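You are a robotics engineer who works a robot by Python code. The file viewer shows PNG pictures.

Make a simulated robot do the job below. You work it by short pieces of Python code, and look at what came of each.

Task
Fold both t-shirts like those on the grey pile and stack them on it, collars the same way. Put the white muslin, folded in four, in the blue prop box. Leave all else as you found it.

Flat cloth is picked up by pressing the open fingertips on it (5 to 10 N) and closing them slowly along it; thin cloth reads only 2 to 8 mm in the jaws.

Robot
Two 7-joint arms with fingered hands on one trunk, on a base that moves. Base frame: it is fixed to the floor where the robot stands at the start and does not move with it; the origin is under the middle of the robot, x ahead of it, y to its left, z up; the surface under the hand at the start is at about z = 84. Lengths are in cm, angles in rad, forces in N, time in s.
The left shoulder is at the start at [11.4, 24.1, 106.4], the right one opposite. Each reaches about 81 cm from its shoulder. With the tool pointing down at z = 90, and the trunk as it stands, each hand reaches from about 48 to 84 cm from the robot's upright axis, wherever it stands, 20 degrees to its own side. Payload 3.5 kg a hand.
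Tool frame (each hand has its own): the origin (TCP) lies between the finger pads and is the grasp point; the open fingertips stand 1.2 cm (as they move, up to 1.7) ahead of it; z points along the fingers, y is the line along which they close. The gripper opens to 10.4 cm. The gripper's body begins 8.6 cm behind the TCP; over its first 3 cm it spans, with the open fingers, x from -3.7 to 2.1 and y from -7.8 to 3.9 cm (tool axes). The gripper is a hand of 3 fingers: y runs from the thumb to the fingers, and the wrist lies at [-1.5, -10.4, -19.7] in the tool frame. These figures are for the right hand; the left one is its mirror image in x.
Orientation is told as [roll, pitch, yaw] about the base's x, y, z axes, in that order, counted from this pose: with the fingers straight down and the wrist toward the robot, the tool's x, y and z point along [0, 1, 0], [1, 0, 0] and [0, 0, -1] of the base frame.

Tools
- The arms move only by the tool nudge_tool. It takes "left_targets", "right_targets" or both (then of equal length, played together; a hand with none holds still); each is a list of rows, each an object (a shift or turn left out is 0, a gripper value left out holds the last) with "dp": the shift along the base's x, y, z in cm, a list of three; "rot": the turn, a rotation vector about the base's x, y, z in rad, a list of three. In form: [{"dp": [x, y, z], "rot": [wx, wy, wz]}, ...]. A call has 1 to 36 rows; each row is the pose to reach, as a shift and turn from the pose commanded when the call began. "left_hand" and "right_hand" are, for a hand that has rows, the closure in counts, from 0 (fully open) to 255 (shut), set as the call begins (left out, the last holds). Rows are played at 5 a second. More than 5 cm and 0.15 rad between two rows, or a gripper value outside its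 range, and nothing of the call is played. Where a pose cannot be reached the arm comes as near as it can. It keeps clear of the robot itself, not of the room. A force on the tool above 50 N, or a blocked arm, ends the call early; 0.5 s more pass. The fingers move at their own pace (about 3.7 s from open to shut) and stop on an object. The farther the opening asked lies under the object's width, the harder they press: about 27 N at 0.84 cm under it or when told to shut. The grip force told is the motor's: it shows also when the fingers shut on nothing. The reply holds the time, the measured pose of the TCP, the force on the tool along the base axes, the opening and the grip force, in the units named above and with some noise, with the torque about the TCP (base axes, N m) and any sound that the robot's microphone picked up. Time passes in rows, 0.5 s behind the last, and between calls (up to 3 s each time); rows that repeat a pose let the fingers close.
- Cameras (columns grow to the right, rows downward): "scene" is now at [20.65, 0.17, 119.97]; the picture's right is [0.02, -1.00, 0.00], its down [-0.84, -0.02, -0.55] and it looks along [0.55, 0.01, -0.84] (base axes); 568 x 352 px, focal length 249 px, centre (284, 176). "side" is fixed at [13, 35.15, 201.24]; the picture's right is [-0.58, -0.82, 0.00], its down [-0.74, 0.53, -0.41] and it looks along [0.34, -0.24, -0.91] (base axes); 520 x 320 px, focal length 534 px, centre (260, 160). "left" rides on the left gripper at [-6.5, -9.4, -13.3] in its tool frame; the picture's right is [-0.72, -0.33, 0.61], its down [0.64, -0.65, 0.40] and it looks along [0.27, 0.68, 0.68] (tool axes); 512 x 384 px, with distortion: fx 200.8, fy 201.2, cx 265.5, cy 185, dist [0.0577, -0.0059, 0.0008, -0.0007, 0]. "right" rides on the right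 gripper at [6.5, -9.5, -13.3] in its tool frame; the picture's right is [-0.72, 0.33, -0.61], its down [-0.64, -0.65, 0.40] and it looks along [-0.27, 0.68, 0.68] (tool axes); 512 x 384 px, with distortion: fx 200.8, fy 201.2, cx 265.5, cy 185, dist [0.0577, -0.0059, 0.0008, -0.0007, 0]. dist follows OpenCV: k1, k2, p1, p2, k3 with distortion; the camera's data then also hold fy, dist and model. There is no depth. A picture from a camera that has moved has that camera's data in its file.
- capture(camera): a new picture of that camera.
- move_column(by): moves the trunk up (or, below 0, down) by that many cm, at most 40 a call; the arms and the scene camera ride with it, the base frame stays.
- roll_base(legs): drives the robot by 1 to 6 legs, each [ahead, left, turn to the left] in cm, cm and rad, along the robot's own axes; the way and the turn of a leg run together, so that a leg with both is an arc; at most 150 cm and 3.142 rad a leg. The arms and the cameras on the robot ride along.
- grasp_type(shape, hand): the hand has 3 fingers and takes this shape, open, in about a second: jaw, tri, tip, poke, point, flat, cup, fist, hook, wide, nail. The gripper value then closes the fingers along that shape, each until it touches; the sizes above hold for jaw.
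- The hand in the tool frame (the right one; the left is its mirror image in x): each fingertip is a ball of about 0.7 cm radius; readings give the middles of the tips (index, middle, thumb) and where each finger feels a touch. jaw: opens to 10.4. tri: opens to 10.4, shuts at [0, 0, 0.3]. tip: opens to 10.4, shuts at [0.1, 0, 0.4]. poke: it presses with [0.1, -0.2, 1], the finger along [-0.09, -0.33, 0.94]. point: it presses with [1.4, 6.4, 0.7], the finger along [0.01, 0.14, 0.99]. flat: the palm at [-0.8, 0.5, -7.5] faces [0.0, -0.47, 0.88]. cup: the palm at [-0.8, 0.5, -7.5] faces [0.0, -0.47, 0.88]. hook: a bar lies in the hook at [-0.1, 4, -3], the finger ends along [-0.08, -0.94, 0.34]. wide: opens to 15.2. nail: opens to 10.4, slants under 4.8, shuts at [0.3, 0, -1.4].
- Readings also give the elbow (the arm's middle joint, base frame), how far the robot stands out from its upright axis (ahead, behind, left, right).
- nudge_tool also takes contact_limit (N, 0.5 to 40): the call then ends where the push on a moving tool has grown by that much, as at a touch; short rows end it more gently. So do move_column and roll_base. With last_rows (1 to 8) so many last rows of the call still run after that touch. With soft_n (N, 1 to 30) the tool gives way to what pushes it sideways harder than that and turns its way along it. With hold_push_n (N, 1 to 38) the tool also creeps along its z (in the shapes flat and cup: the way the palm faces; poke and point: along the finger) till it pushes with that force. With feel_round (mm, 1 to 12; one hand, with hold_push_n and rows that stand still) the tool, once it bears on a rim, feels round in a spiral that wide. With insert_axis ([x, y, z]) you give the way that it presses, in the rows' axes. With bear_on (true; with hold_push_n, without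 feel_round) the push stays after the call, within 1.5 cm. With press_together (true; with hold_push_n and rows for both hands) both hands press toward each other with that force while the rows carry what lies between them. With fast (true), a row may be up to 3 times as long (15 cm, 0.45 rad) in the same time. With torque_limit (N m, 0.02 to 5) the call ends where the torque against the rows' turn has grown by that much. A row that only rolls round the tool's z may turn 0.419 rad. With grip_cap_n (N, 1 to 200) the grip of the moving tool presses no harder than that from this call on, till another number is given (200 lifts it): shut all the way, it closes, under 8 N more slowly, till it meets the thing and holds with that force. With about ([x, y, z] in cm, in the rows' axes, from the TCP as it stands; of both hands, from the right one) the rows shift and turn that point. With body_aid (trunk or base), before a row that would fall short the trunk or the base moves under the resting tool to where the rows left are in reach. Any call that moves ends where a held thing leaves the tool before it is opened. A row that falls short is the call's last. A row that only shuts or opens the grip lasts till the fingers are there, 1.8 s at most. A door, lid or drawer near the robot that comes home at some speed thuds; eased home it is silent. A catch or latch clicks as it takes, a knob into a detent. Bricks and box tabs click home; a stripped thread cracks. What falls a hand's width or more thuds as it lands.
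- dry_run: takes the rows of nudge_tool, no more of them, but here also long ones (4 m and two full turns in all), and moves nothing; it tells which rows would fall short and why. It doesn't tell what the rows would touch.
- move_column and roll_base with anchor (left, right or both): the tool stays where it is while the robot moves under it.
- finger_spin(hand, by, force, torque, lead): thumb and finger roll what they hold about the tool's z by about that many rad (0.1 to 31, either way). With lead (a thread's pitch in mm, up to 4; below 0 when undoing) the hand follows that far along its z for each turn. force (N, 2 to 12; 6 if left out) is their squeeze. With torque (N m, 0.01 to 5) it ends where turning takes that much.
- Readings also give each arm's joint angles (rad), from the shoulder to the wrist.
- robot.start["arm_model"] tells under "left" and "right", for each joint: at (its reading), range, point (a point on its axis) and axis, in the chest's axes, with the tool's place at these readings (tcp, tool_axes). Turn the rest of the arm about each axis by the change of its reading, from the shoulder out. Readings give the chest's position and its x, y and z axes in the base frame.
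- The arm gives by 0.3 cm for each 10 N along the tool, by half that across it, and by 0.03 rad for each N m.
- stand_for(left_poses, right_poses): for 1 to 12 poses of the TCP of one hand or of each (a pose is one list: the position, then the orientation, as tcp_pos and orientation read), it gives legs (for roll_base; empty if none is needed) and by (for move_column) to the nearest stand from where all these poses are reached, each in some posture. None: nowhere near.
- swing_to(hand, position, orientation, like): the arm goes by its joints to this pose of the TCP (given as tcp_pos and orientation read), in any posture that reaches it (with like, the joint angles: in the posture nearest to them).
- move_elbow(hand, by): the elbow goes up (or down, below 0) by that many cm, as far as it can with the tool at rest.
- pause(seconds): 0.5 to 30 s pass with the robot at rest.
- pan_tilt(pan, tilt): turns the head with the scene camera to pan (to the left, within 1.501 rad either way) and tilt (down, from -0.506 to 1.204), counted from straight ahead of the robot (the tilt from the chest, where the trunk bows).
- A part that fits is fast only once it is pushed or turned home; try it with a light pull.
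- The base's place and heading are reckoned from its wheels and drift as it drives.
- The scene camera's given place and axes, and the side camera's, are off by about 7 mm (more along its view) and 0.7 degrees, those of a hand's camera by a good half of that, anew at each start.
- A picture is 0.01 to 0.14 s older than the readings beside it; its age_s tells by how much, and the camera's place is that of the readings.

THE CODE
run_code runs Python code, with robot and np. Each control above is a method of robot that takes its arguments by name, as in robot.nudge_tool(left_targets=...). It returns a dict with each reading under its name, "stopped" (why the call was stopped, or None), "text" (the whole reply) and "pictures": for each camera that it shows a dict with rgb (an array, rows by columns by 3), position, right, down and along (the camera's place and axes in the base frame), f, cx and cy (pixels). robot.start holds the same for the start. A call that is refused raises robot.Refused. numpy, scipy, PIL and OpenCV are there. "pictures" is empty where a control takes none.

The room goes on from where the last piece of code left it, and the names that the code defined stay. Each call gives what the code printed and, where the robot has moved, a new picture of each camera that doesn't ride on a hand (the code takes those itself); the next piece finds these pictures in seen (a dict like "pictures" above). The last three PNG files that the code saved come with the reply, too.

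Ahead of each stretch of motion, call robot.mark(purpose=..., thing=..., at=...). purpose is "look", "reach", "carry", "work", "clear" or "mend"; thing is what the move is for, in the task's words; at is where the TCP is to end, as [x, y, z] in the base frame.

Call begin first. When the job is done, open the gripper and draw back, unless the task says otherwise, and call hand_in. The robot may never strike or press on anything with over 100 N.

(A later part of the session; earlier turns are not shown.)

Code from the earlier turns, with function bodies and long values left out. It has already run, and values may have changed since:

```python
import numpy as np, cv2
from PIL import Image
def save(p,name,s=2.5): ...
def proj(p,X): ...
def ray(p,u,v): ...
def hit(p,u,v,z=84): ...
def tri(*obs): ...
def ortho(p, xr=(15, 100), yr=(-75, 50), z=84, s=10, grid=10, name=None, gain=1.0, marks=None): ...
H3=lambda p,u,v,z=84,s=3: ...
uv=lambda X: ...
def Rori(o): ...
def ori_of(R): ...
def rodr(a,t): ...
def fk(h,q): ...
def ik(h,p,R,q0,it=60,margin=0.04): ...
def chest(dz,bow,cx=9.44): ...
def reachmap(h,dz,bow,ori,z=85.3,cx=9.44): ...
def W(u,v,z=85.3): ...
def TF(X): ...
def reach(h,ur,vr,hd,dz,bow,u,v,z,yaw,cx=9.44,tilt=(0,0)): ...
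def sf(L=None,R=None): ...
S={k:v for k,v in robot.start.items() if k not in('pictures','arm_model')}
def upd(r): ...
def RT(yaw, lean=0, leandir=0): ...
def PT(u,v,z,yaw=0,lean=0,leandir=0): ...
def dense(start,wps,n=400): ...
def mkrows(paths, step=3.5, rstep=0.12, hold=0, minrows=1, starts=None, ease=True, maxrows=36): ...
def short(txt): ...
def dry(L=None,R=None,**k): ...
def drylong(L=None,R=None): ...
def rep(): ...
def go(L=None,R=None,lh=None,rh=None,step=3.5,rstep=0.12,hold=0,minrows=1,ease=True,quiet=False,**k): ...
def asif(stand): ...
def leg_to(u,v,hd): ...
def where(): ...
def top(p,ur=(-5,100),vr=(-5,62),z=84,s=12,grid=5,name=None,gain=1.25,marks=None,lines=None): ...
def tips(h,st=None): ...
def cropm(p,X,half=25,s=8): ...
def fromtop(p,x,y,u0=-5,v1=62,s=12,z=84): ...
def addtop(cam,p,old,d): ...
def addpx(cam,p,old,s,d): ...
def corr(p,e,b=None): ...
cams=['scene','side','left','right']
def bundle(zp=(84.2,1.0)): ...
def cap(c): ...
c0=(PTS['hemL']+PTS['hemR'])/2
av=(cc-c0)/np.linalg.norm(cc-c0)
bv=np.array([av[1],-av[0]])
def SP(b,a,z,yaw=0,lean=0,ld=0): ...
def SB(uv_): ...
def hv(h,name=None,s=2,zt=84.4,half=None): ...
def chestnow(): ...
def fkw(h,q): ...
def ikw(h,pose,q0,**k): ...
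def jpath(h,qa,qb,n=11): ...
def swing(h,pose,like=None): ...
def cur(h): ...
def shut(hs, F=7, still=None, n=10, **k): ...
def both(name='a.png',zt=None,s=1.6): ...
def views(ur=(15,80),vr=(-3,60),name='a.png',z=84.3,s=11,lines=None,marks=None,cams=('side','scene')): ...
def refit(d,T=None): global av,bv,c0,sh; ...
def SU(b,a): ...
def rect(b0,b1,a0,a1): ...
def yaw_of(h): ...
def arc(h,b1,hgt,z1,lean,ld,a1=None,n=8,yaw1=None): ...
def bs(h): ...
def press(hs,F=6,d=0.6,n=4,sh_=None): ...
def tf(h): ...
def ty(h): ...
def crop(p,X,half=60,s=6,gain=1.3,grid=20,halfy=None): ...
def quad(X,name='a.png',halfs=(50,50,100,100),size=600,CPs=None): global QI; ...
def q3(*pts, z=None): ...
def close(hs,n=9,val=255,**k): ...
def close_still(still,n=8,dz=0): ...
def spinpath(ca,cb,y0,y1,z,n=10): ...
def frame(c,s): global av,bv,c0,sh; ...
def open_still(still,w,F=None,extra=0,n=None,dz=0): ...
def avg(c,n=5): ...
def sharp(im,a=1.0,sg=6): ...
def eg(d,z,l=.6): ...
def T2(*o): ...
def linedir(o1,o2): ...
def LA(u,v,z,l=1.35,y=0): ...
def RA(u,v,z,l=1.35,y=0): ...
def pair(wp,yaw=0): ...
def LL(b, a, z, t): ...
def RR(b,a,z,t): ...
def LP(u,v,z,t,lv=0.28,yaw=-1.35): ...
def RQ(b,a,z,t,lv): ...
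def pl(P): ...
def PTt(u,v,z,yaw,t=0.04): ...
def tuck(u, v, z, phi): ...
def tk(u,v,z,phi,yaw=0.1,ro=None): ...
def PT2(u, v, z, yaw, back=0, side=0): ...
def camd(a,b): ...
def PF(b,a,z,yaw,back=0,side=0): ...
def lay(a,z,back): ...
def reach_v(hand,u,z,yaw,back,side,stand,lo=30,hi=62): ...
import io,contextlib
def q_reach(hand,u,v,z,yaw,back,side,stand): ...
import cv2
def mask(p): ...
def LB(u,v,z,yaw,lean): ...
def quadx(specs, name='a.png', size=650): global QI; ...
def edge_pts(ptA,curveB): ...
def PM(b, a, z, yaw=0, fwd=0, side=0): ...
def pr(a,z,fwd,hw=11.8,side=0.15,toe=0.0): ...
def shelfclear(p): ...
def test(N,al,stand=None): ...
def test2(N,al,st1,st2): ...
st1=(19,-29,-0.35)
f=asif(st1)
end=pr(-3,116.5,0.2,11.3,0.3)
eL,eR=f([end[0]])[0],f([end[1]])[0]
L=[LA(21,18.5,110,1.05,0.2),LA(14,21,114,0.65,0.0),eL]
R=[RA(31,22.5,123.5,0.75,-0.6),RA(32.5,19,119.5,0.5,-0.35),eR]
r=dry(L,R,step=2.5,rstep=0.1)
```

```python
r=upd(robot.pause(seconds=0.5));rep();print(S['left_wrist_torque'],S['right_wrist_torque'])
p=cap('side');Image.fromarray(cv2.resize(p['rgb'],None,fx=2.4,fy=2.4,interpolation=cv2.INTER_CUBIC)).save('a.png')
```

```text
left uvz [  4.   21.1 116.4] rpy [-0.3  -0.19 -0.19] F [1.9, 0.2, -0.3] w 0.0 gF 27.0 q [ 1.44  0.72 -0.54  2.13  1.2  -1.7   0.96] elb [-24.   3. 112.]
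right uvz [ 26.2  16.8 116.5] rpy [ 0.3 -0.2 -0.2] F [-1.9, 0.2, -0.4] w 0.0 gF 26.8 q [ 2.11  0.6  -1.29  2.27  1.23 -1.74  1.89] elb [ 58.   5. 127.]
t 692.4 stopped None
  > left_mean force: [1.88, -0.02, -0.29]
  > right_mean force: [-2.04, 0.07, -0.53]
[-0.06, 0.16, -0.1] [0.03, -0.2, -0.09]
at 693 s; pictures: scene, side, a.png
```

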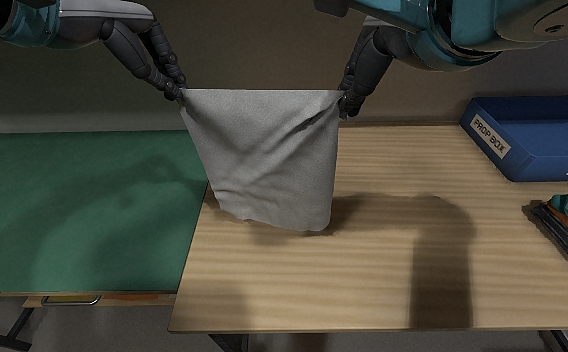

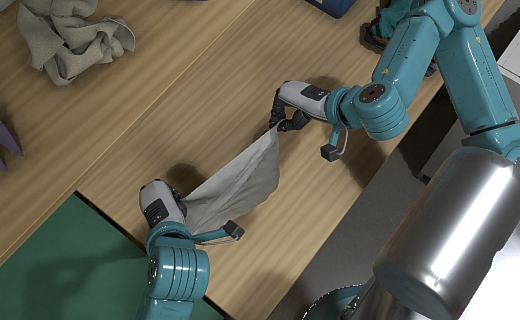

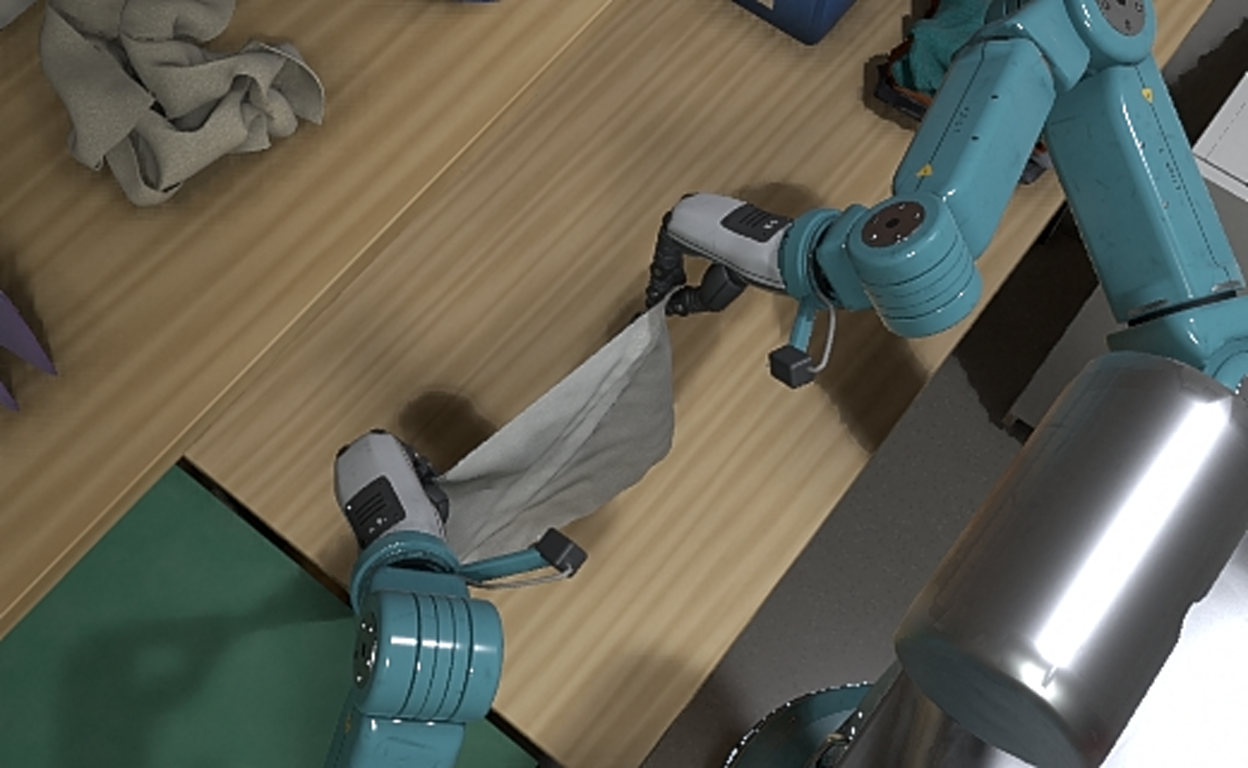

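```python
robot.mark(purpose='work',thing='white muslin, first fold',at=[float(x) for x in pr(1.5,86,0.5)[0][0]])
upd(robot.roll_base(legs=[leg_to(*st1)]));rep();where()
CP={c:avg(c,2) for c in cams}
quadx({'scene':(260,170,100),'side':(285,120,70),'left':(400,260,130),'right':(120,250,130)})
```

```text
left uvz [ 22.   21.9 116.5] rpy [-0.3  -0.19 -0.55] F [1.6, -0.1, -0.5] w 0.0 gF 27.3 q [ 1.44  0.72 -0.54  2.13  1.2  -1.7   0.96] elb [-10.  15. 112.]
right uvz [ 41.2  10.1 116.5] rpy [ 0.3  -0.2  -0.55] F [-2.0, 0.9, -1.1] w 0.0 gF 27.2 q [ 2.11  0.6  -1.29  2.27  1.23 -1.74  1.88] elb [ 67. -12. 127.]
t 695.0 stopped None
robot u,v,hd [ 19.2 -29. ] -0.35 chest [6.92, -0.39, 116.45] [0.9845, -0.0642, -0.1629] out [53.0, 24.0, 50.0, 45.0]
at 699 s; pictures: scene, side, a.png
```

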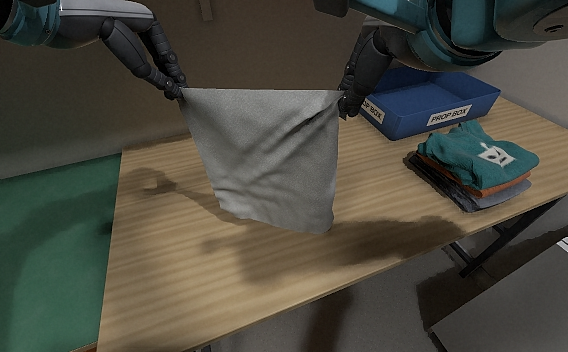

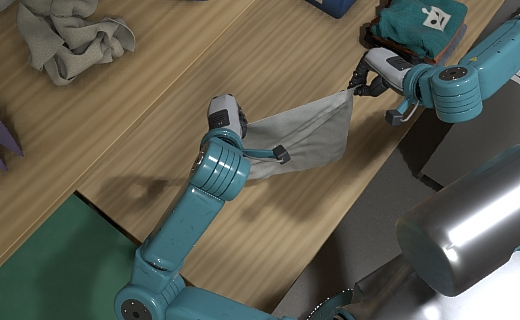

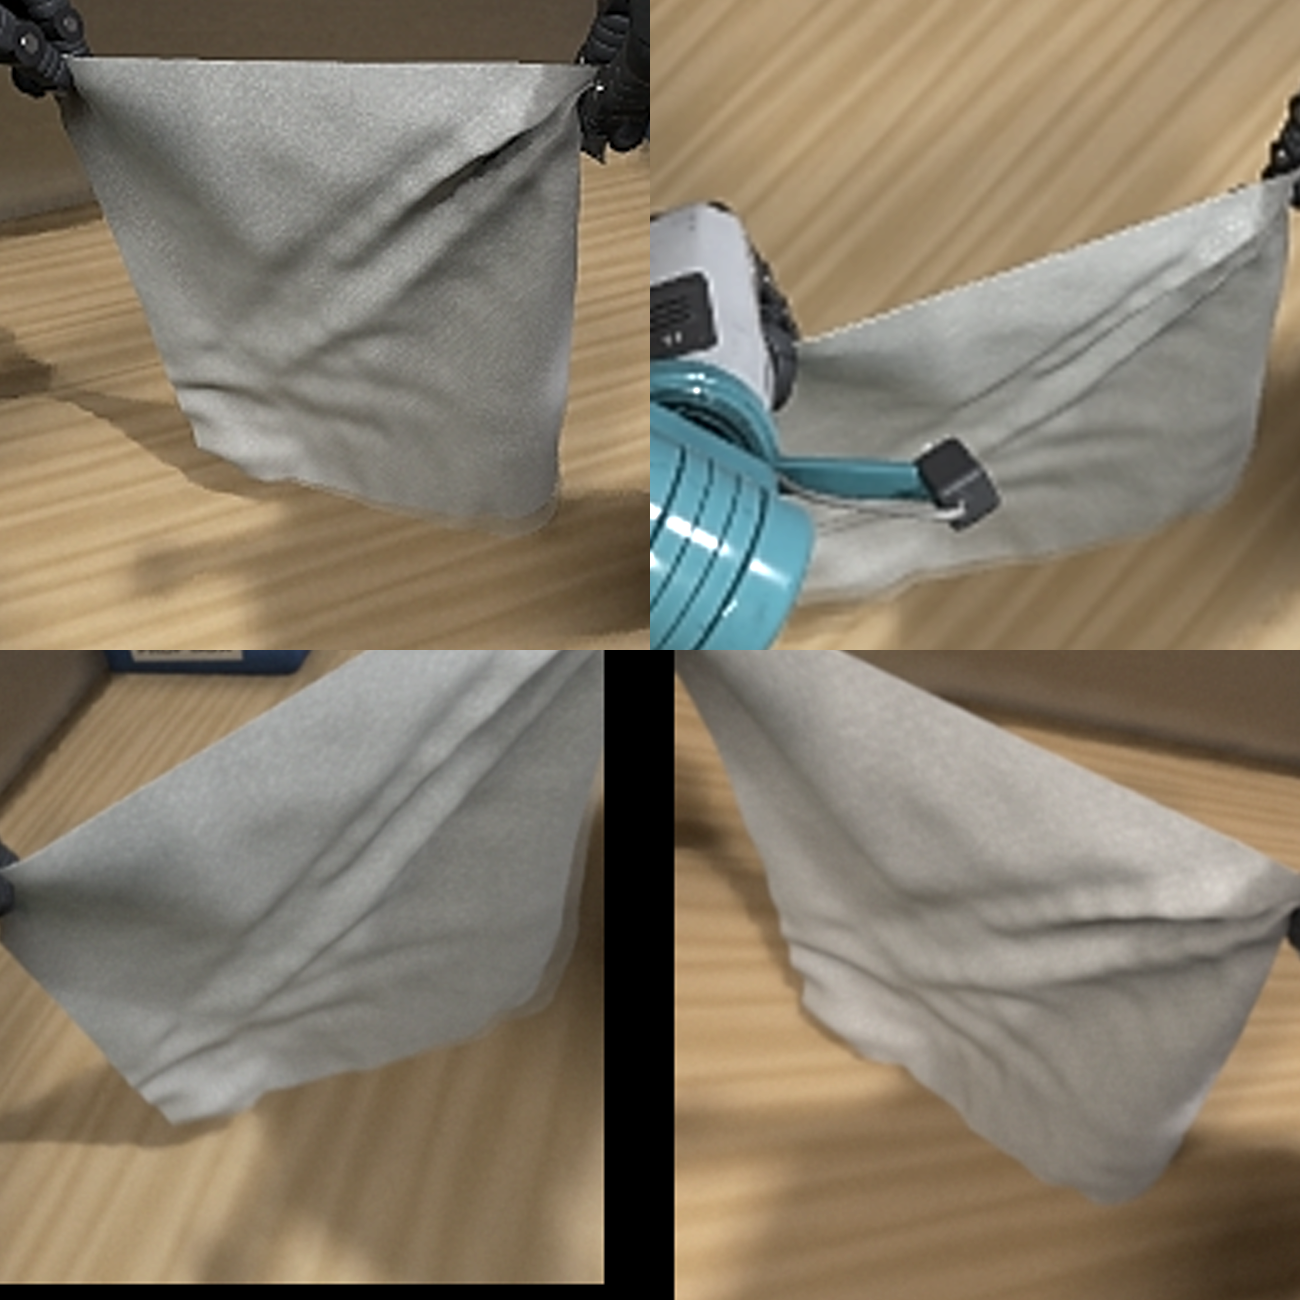

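```python
def inF(X): d=np.array(X[:2])-c0;return np.array([d@bv,d@av,X[2]]).round(1)
for n,a in (('BL',q3((197,443),(175,1123),(805,1005))),('BRsil',q3((540,527),(1232,490),(530,1005),(1130,1200))),('TL',q3((70,57),(800,345))),('TR',q3((597,65),(1298,172)))):
    print(n,inF(a[0]),a[1])
print(inF(tf('left')),inF(tf('right')))
```

```text
BL [-10.3  -2.8  90.7] [0.21 0.14 0.23]
BRsil [11.5 -4.2 89.3] [0.38 0.56 0.93 0.  ]
TL [-10.1  -3.1 117.3] [0.22 0.22]
TR [ 10.7  -2.9 118.4] [0.02 0.02]
[-11.2  -2.8 116.5] [ 11.4  -2.9 116.5]
at 699 s; pictures: none, as the robot has not moved
```

```python
path=[pr(-0.5,115,0.42,11.25,0.2,-0.08),pr(1.5,113.3,0.62,11.2,0.12,-0.2)]
L=[p[0] for p in path];R=[p[1] for p in path]
print([shelfclear(p) for p in L],[camd(a,b) for a,b in path])
r=dry(L,R,step=1.5,rstep=0.08)
if 'every row' in r['text']: go(L,R,step=1.5,rstep=0.08)
CP={c:avg(c,2) for c in cams}
quadx({'scene':(260,170,100),'side':(275,115,70),'left':(380,280,130),'right':(130,270,130)})
```

```text
[np.float64(4.8), np.float64(6.6)] [np.float64(13.604572470928531), np.float64(9.207777458002221)]
8 rows: every row is in reach
left uvz [ 24.3  25.6 113.3] rpy [-0.26 -0.58 -0.31] F [1.9, 1.8, -0.5] w 0.0 gF 27.3 q [ 1.25  0.72 -0.73  2.37  0.49 -1.58  1.16] elb [-10.  14. 107.]
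right uvz [ 43.3  13.9 113.3] rpy [ 0.25 -0.58 -0.79] F [-3.1, -0.4, -3.4] w 0.0 gF 27.1 q [ 2.28  0.36 -1.76  2.31  0.88 -1.9   2.27] elb [ 61.  -9. 131.]
t 701.3 stopped None
  > left joints allow a turn about the tool's z of: [4.189, -0.524]
  > right joints allow a turn about the tool's z of: [0.698, -1.571]
at 703 s; pictures: scene, side, a.png
```

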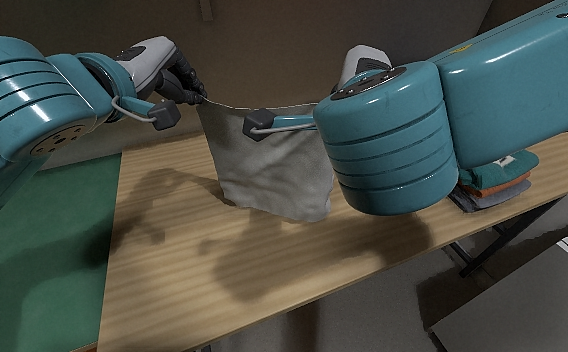

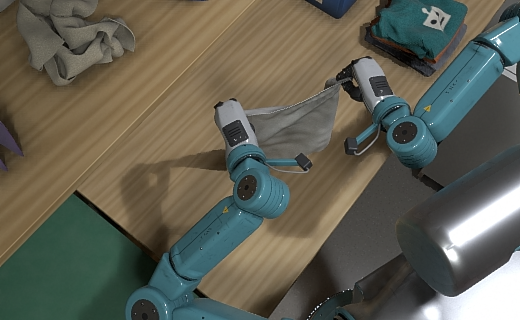

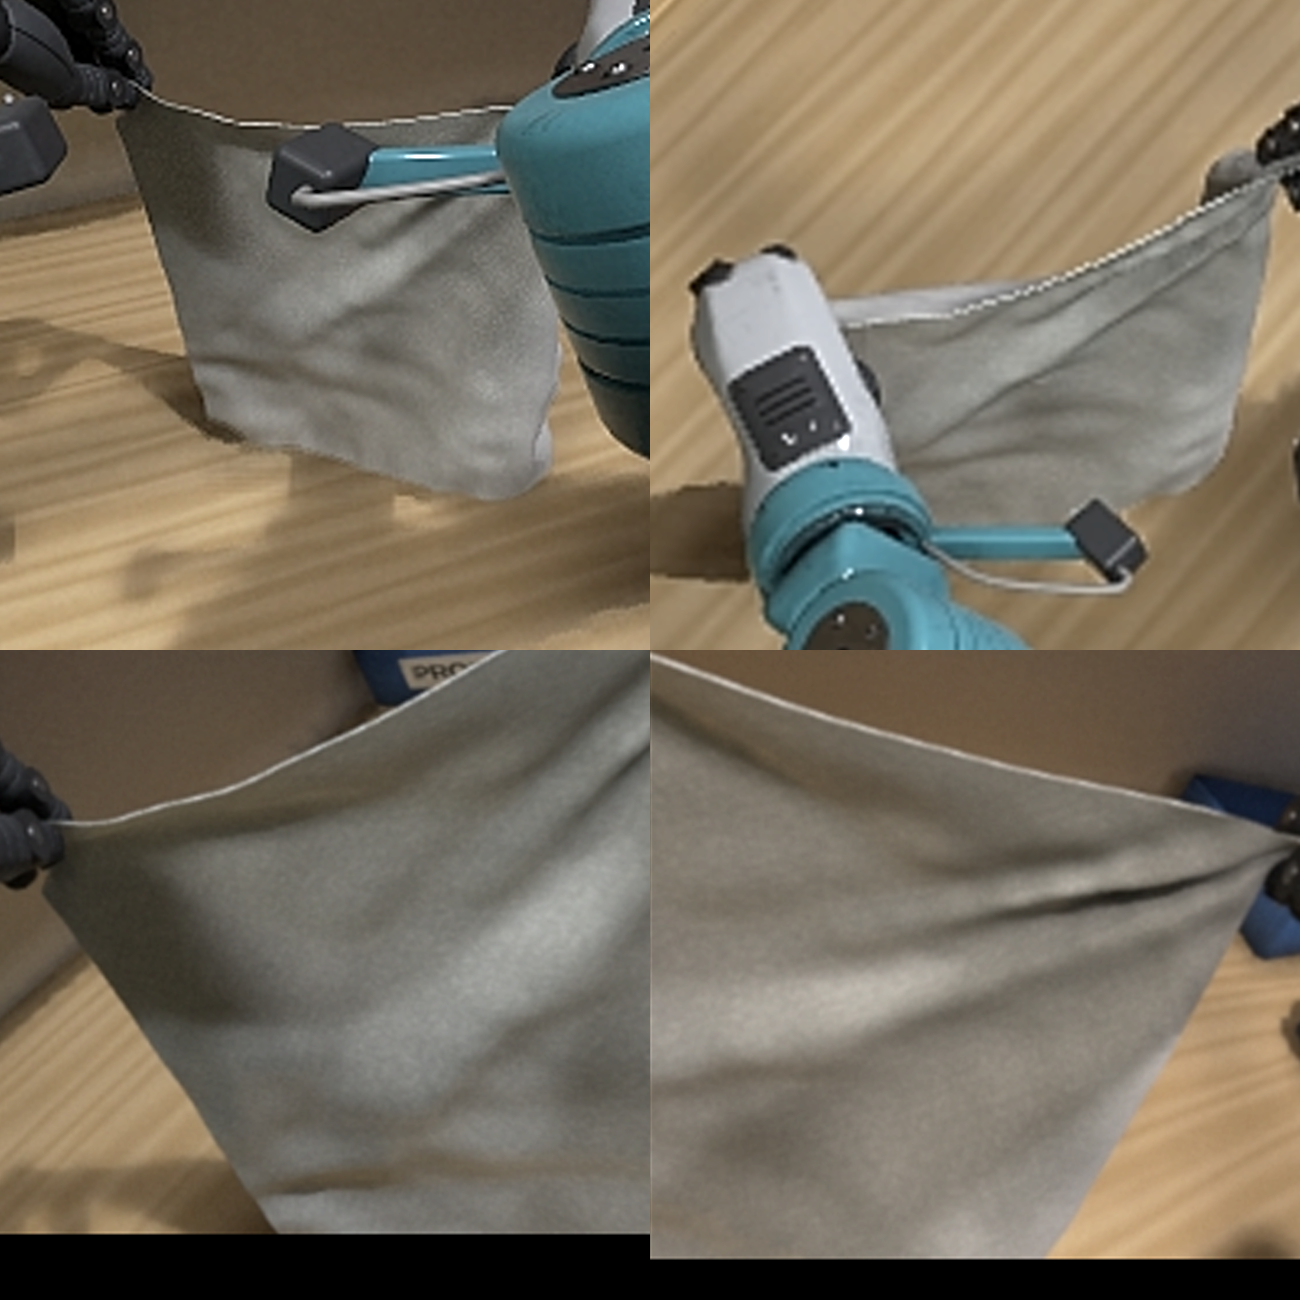

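```python
path=[pr(6,113.4,0.6,11.3,0.1,-0.12),pr(10.5,112.6,0.58,11.4,0.06,-0.05),pr(8.5,109.5,0.52,11.4,0.05,0),pr(2,103.5,0.4,11.4,0.05,0),pr(-5,97,0.25,11.4,0.05,0)]
L=[p[0] for p in path];R=[p[1] for p in path]
print([shelfclear(p) for p in L],[camd(a,b).round(1) for a,b in path])
r=dry(L,R,step=1.8,rstep=0.08)
path2=[pr(-3,98,0.0,11.4,0.05),pr(3,94,-0.25,11.4,0.05),pr(9,87,-0.35,11.4,0.05)]
r2=drylong(L+[p[0] for p in path2],R+[p[1] for p in path2]);print(r2['text'][:200])
```

```text
[np.float64(3.6), np.float64(3.4), np.float64(6.0), np.float64(12.6), np.float64(19.6)] [np.float64(10.2), np.float64(10.5), np.float64(11.1), np.float64(11.1), np.float64(11.1)]
21 rows: every row is in reach
every row is in reach
every row is in reach
left fingertips at the last pose, as now bent (base frame): [[62.4, 8.2, 86.4], [62.2, 10.1, 87.0], [62.1, 9.0, 86.9]]
right fingertips at the last pose, as now bent (base frame)
at 703 s; pictures: scene, side
```

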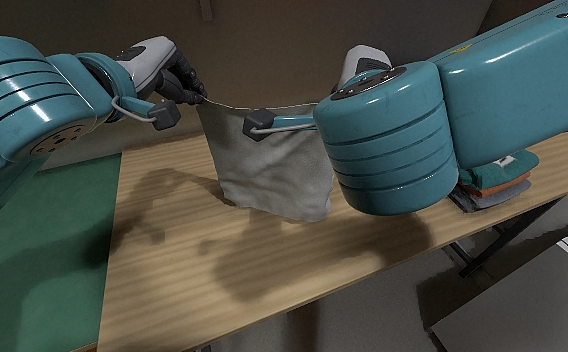

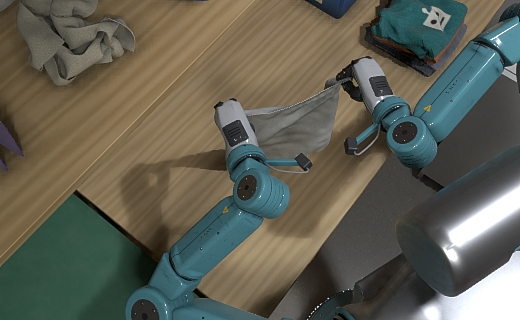

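```python
path=[pr(6,113.3,0.62,11.3,0.1,-0.12),pr(10.3,112.7,0.6,11.4,0.06,-0.05),pr(8.7,109.7,0.53,11.4,0.05,0),pr(2,103.5,0.4,11.4,0.05,0),pr(-5,97,0.25,11.4,0.05,0)]
L=[p[0] for p in path];R=[p[1] for p in path]
go(L,R,step=1.6,rstep=0.08)
CP={c:avg(c,2) for c in cams}
quadx({'scene':(270,200,110),'side':(270,120,75),'left':(320,190,190),'right':(190,190,190)})
top(CP['side'],(10,62),(-2,45),z=84.3,s=16,name='b.png')
```

```text
left uvz [20.6 20.3 97. ] rpy [-0.05 -0.25 -0.55] F [1.6, -0.5, 0.1] w 0.0 gF 27.1 q [ 1.    0.89 -0.88  2.45  0.56 -1.48  1.05] elb [-16.  10. 104.]
right uvz [40.1  8.3 97. ] rpy [ 0.05 -0.25 -0.54] F [-0.6, -0.3, -2.6] w 0.0 gF 26.8 q [ 2.05  0.3  -1.94  2.4   0.88 -1.74  2.34] elb [ 60.  -5. 124.]
t 707.8 stopped None
  > left joints allow a turn about the tool's z of: [4.189, -0.524]
  > right joints allow a turn about the tool's z of: [0.698, -1.571]
at 711 s; pictures: scene, side, a.png, b.png
```

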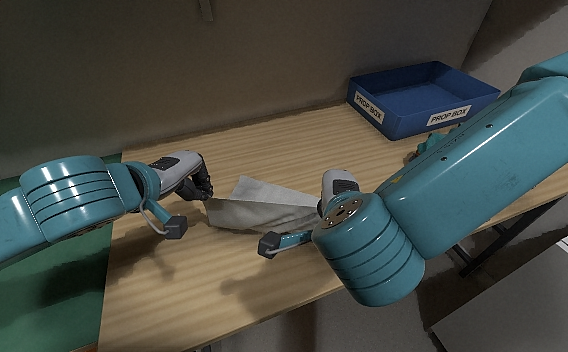

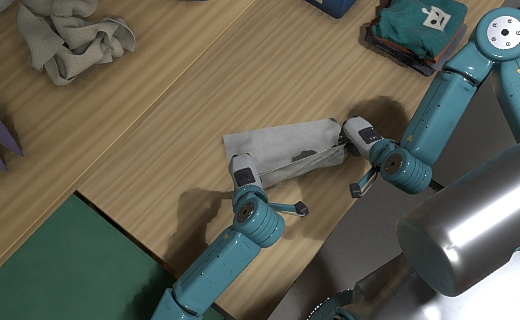

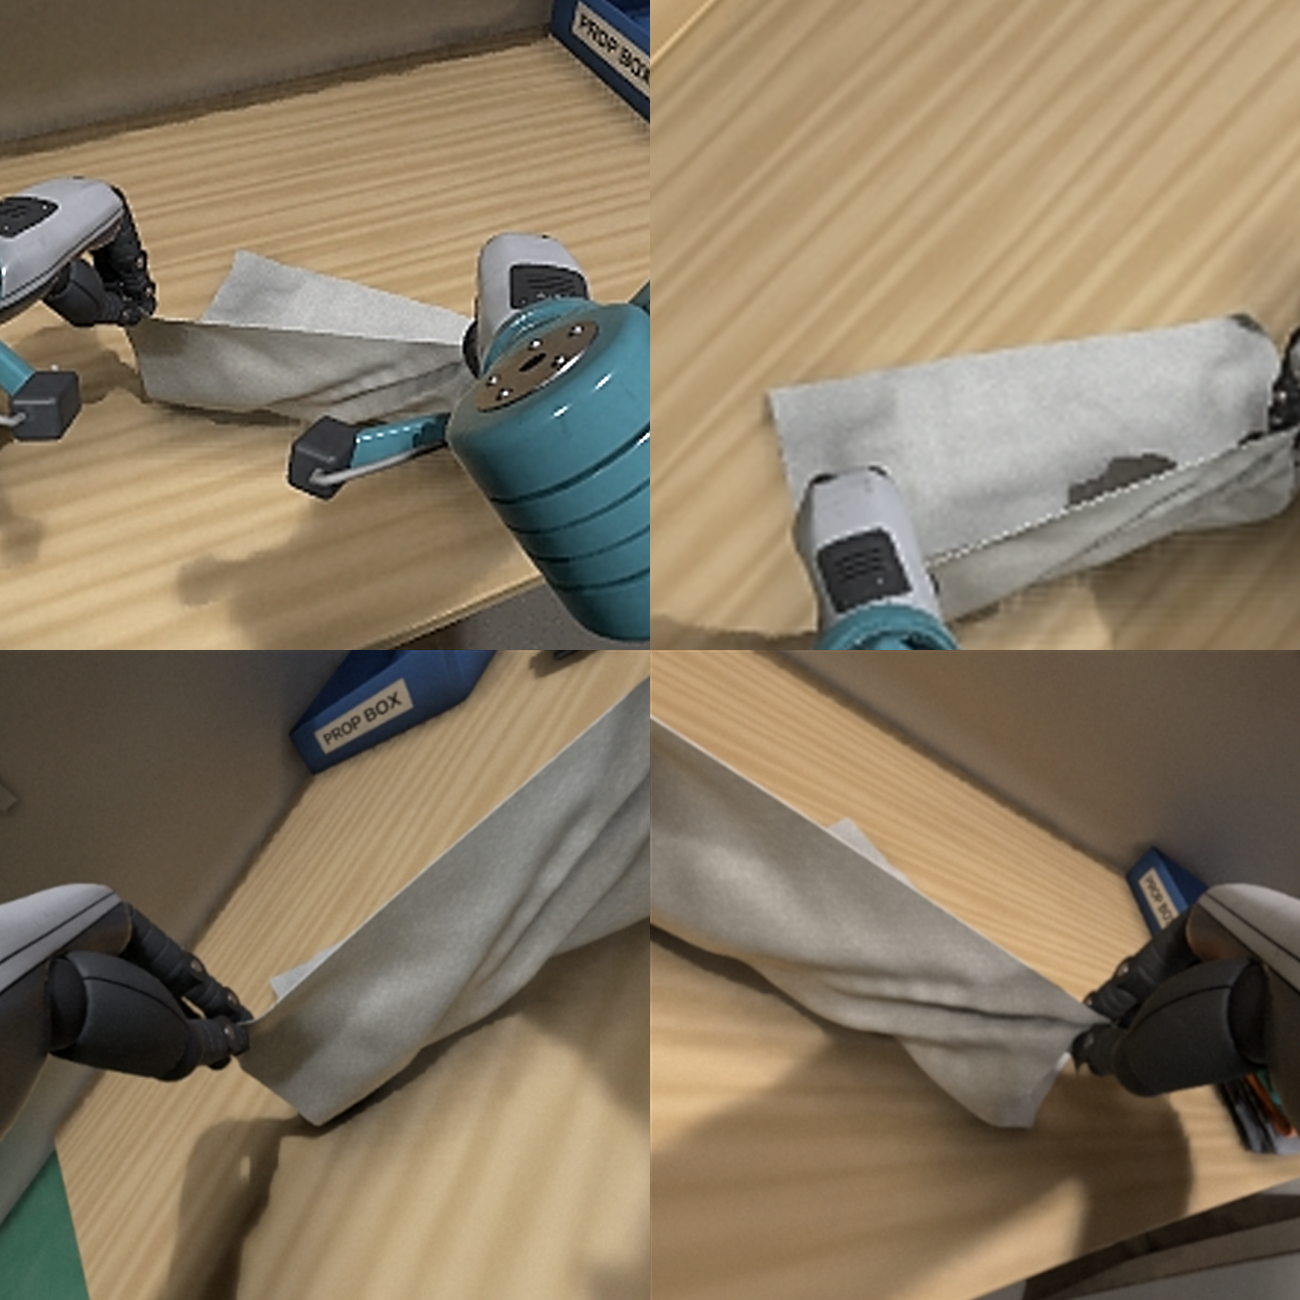

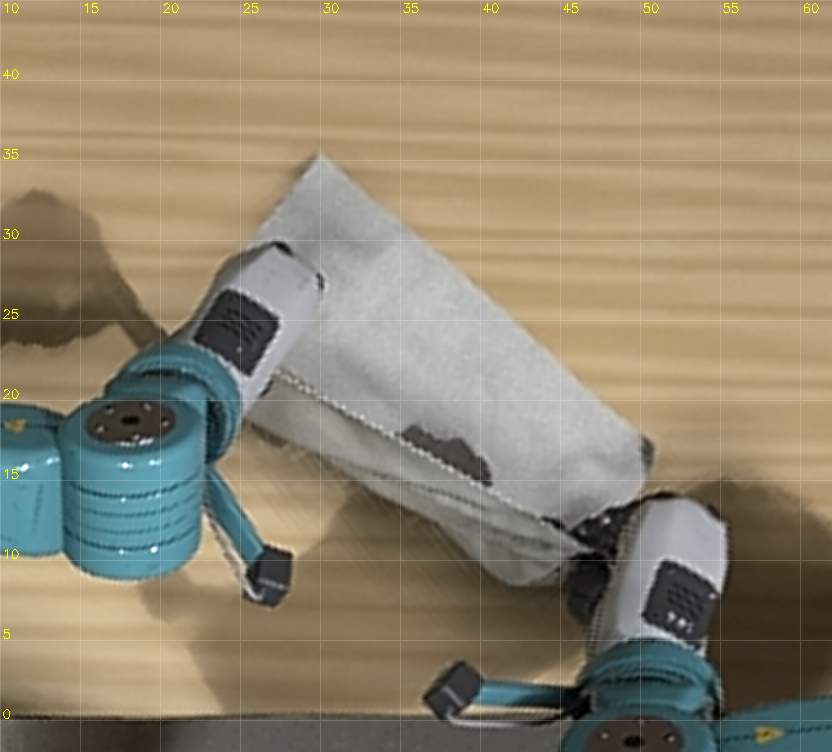

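```python
frame((40.4,26.0),-0.73)
def pq(a,z,fwd,yL,yR,bL=-12.2,bR=10.5,sL=0.05,sR=0.0): return PM(bL,a,z,yL,fwd,-sL),PM(bR,a,z,yR,fwd,sR)
path=[pq(-13.5,96.5,0.05,0.1,0.28,-11.7,11.0),pq(-8.5,93.2,-0.2,0.05,0.4),pq(-4.5,89.8,-0.35,0.0,0.5),pq(-2.6,87.6,-0.42,0.0,0.5)]
L=[p[0] for p in path];R=[p[1] for p in path]
r=dry(L,R,step=1.4,rstep=0.08)
if 'every row' in r['text']: go(L,R,step=1.4,rstep=0.08)
CP={c:avg(c,2) for c in cams}
quadx({'scene':(280,205,90),'side':(280,130,75),'left':(320,220,160),'right':(190,220,160)})
ln=[rect(-13.95,13.95,-13.9,0)]
views((12,62),(0,45),'b.png',84.5,15,ln)
```

```text
16 rows: every row is in reach
left uvz [29.5 32.2 87.6] rpy [-0.05  0.42 -0.73] F [1.5, -1.1, -0.2] w 0.0 gF 26.9 q [ 1.39  0.22 -1.05  0.96  1.02 -1.48  0.26] elb [  5.  15. 107.]
right uvz [46.5 17.  87.6] rpy [ 0.21  0.36 -0.2 ] F [1.2, 0.2, 1.4] w 0.0 gF 26.8 q [ 1.78  0.55 -1.88  1.62  1.46 -0.98  1.07] elb [ 67.  -9. 117.]
t 715.1 stopped None
  > left joints allow a turn about the tool's z of: [0.524, -1.047]
  > right joints allow a turn about the tool's z of: [1.745, -1.745]
at 716 s; pictures: scene, side, a.png, b.png
```

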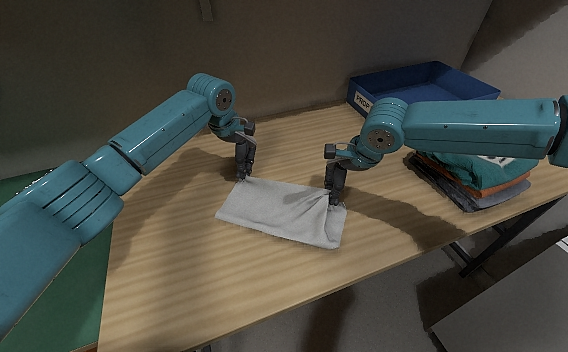

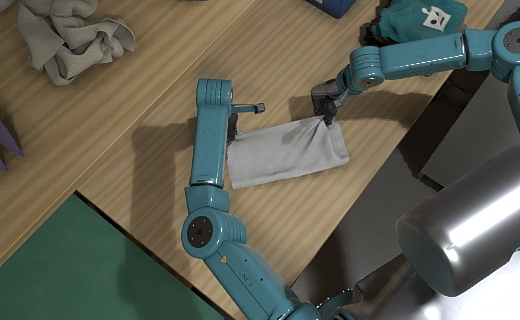

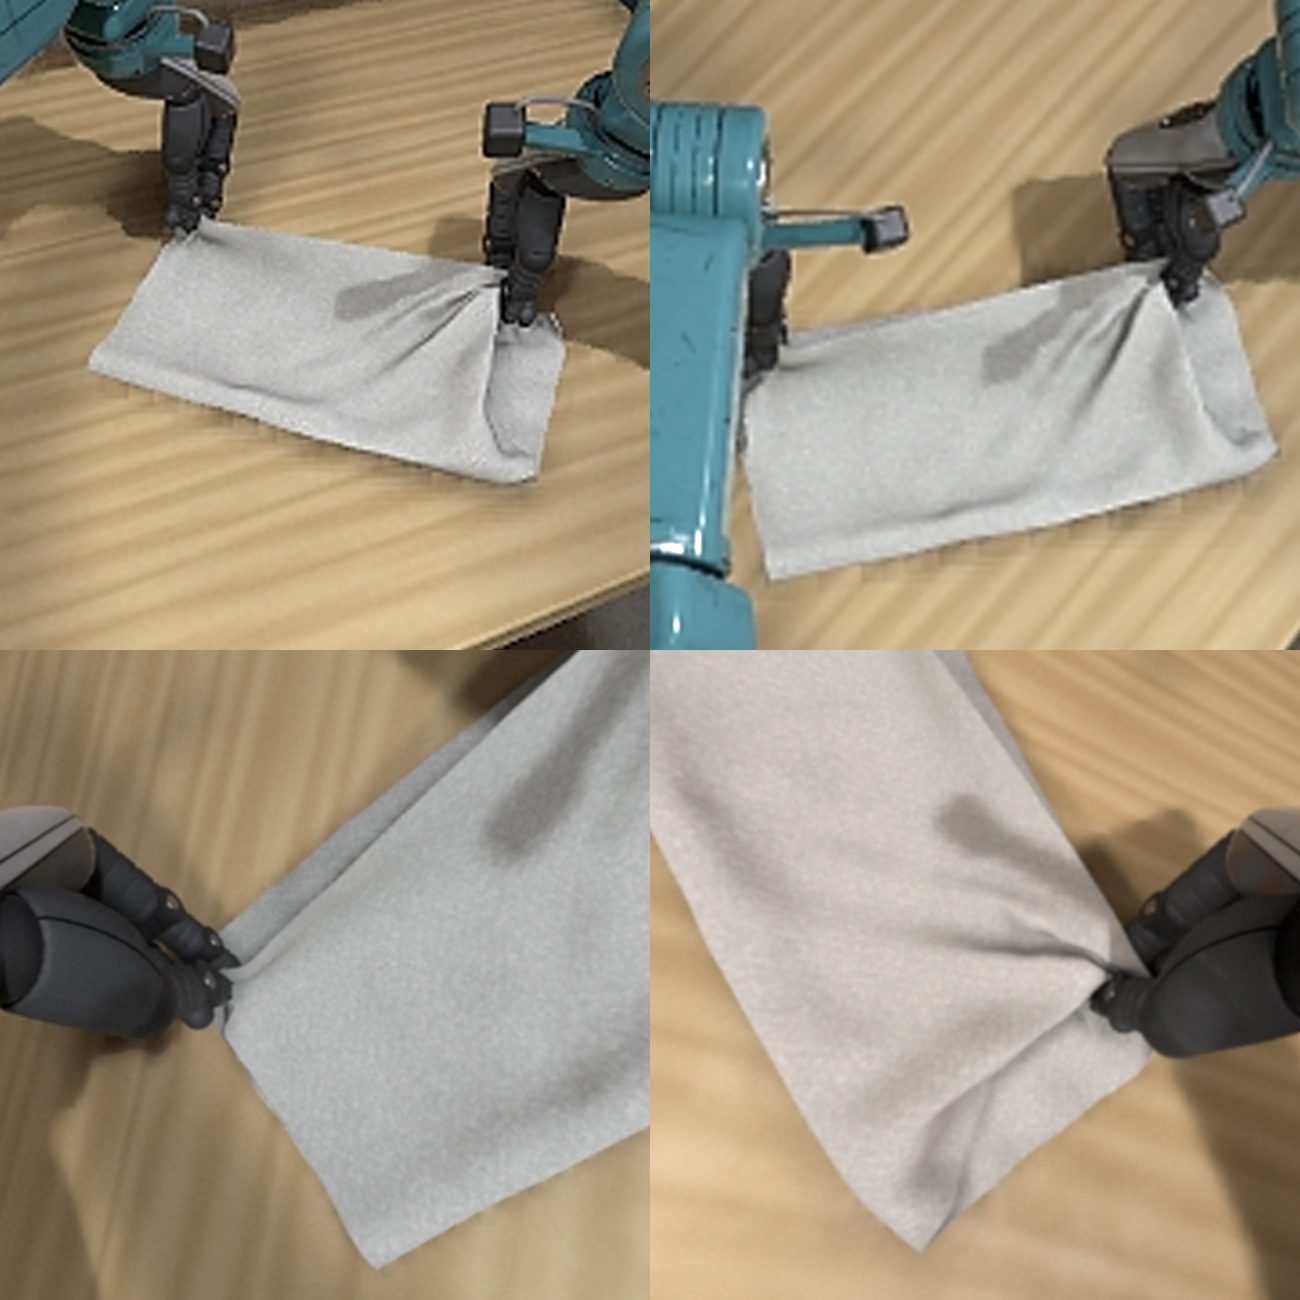

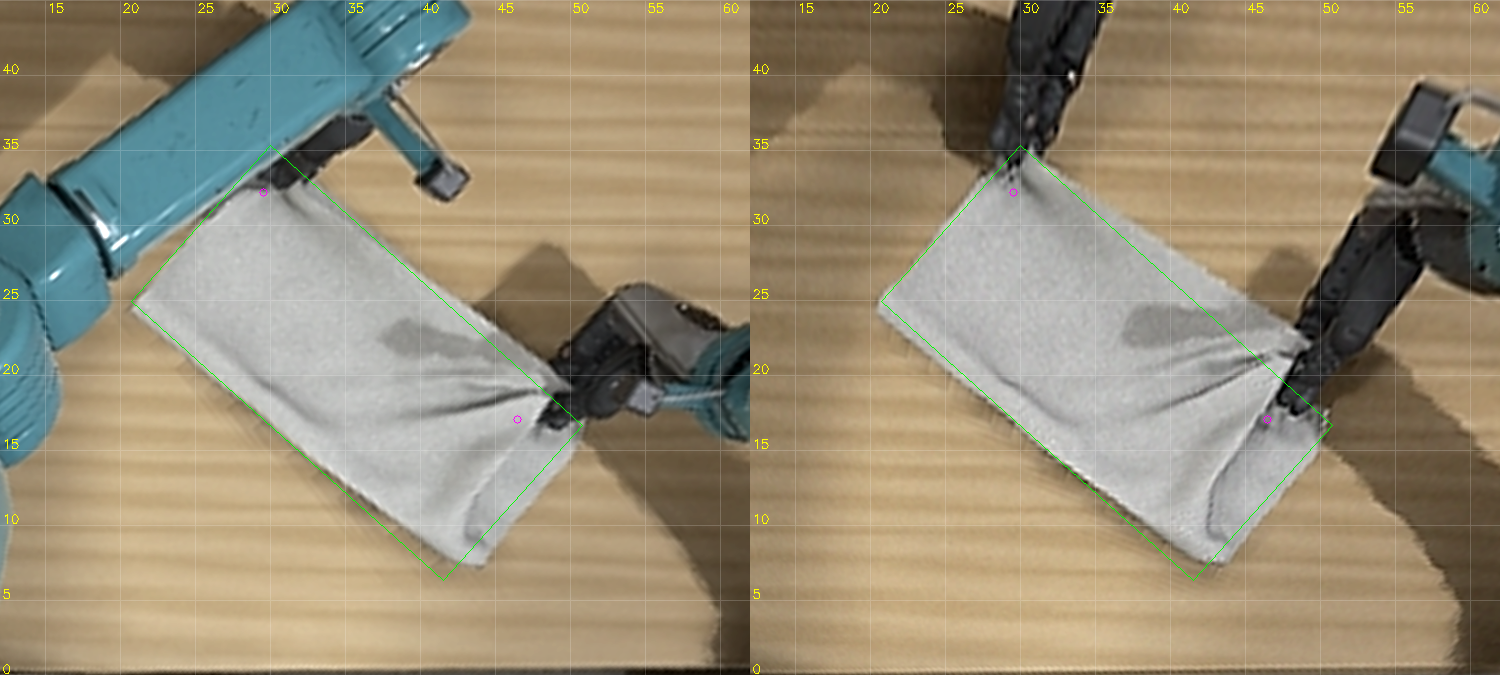

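```python
CP={c:avg(c,6) for c in cams}
quadx({'scene':(333,215,35),'side':(335,140,30),'left':(480,60,60),'right':(235,260,90)})
print([inF(TF(t)) for t in tips('right')])
```

```text
[array([ 9.7, -2.8, 87.1]), array([11.6, -2.5, 87.2]), array([10.5, -2.7, 87.5])]
at 716 s; pictures: a.png
```

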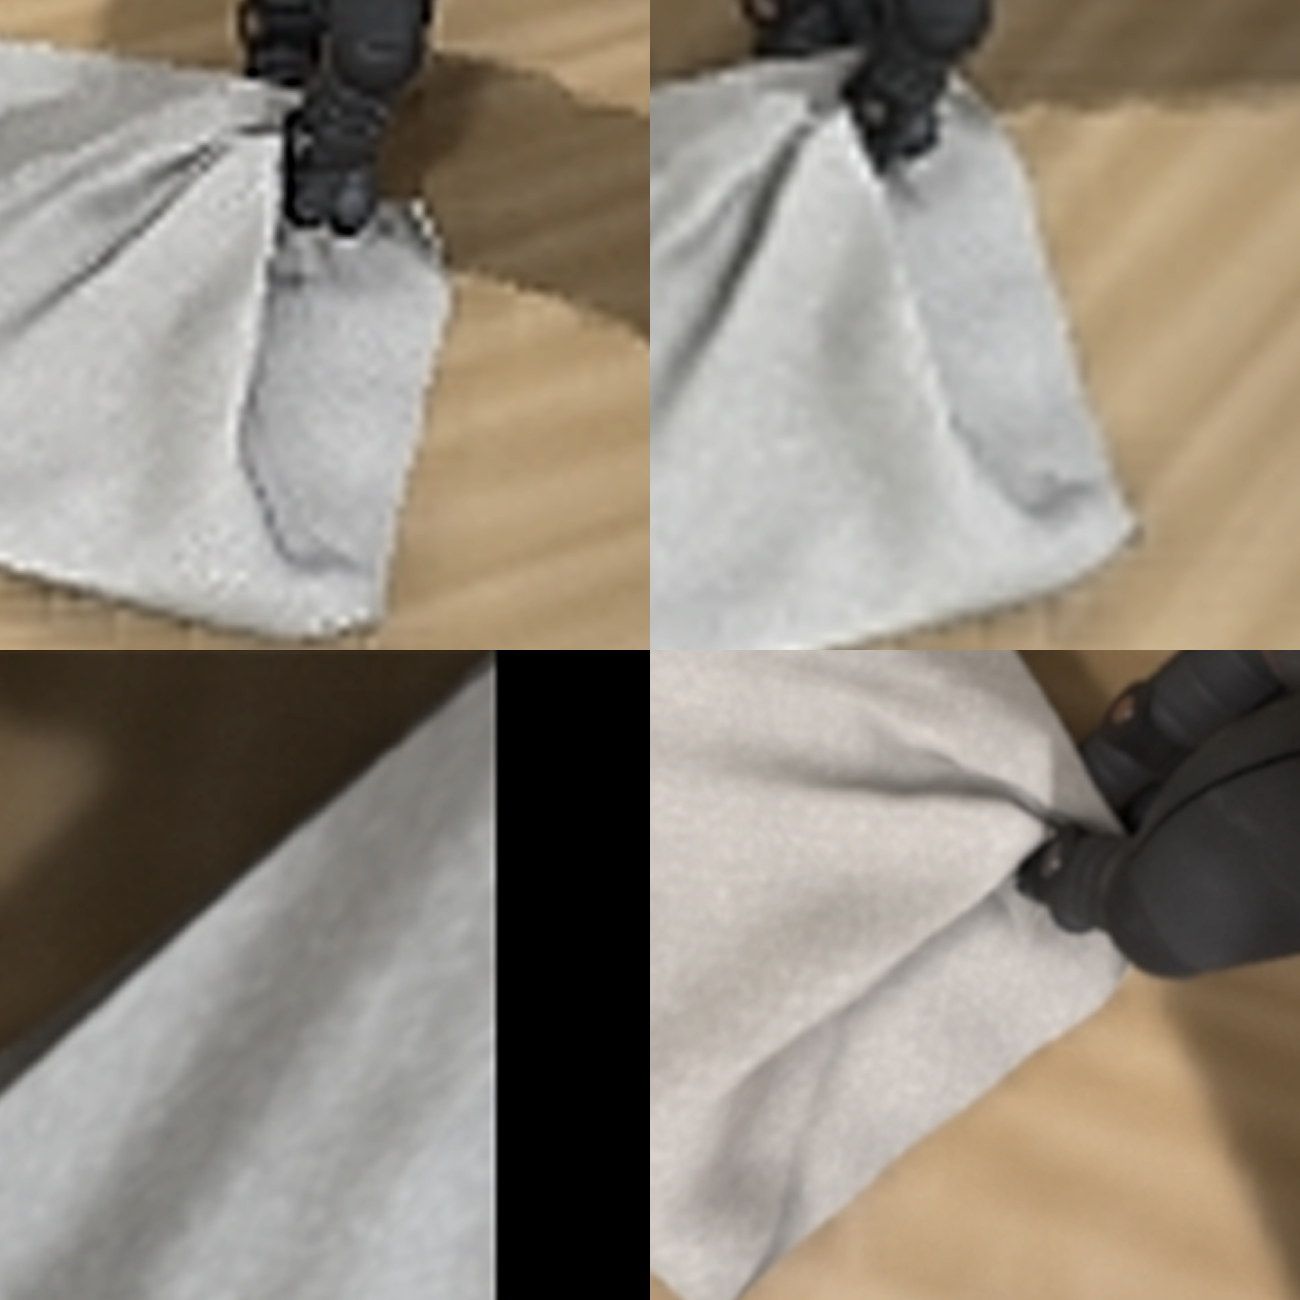

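```python
e=(PM(-12.2,-2.0,86.0,0.0,-0.45,-0.05),PM(10.7,-3.3,86.3,0.5,-0.45,0.0))
go([e[0]],[e[1]],step=0.7,quiet=True)
robot.mark(purpose='clear',thing='white muslin',at=[float(x) for x in PM(-15,0,94)[0]])
go([PM(-12.3,-1.9,86.3,0.0,-0.45,-0.05)],[PM(10.8,-3.2,86.6,0.5,-0.45,0.0)],lh=185,rh=185,minrows=4,quiet=True)
L=[PM(-14.8,-0.8,87,0.0,-0.42,-0.05),PM(-16,0,90,0.0,-0.3,-0.05),PM(-14,-3,95,0.1,-0.1,-0.05)]
R=[PM(13.8,-1.2,87.3,0.5,-0.42,0.0),PM(15.5,0,90,0.5,-0.3,0.0),PM(14,-1,96,0.6,-0.1,0.05)]
r=dry(L,R,step=1.8)
if 'every row' in r['text']: go(L,R,step=1.8)
CP={c:avg(c,2) for c in cams}
quadx({'scene':(280,205,90),'side':(280,130,75),'left':(320,220,160),'right':(190,220,160)})
views((12,62),(0,45),'b.png',84.5,15,ln)
```

```text
9 rows: every row is in reach
left uvz [27.9 33.1 95. ] rpy [-0.03  0.1  -0.63] F [1.2, -1.1, 0.3] w 2.94 gF 0.0 q [ 1.36  0.48 -1.    1.5   0.92 -1.44  0.56] elb [ -3.  15. 107.]
right uvz [50.1 15.9 96.1] rpy [ 0.09  0.06 -0.13] F [-0.2, 0.3, -0.3] w 3.11 gF 0.0 q [ 1.98  0.76 -1.88  1.96  1.19 -1.01  1.17] elb [ 70. -15. 121.]
t 720.6 stopped None
  > left joints allow a turn about the tool's z of: [1.222, -1.745]
  > right joints allow a turn about the tool's z of: [2.618, -2.618]
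at 721 s; pictures: scene, side, a.png, b.png
```

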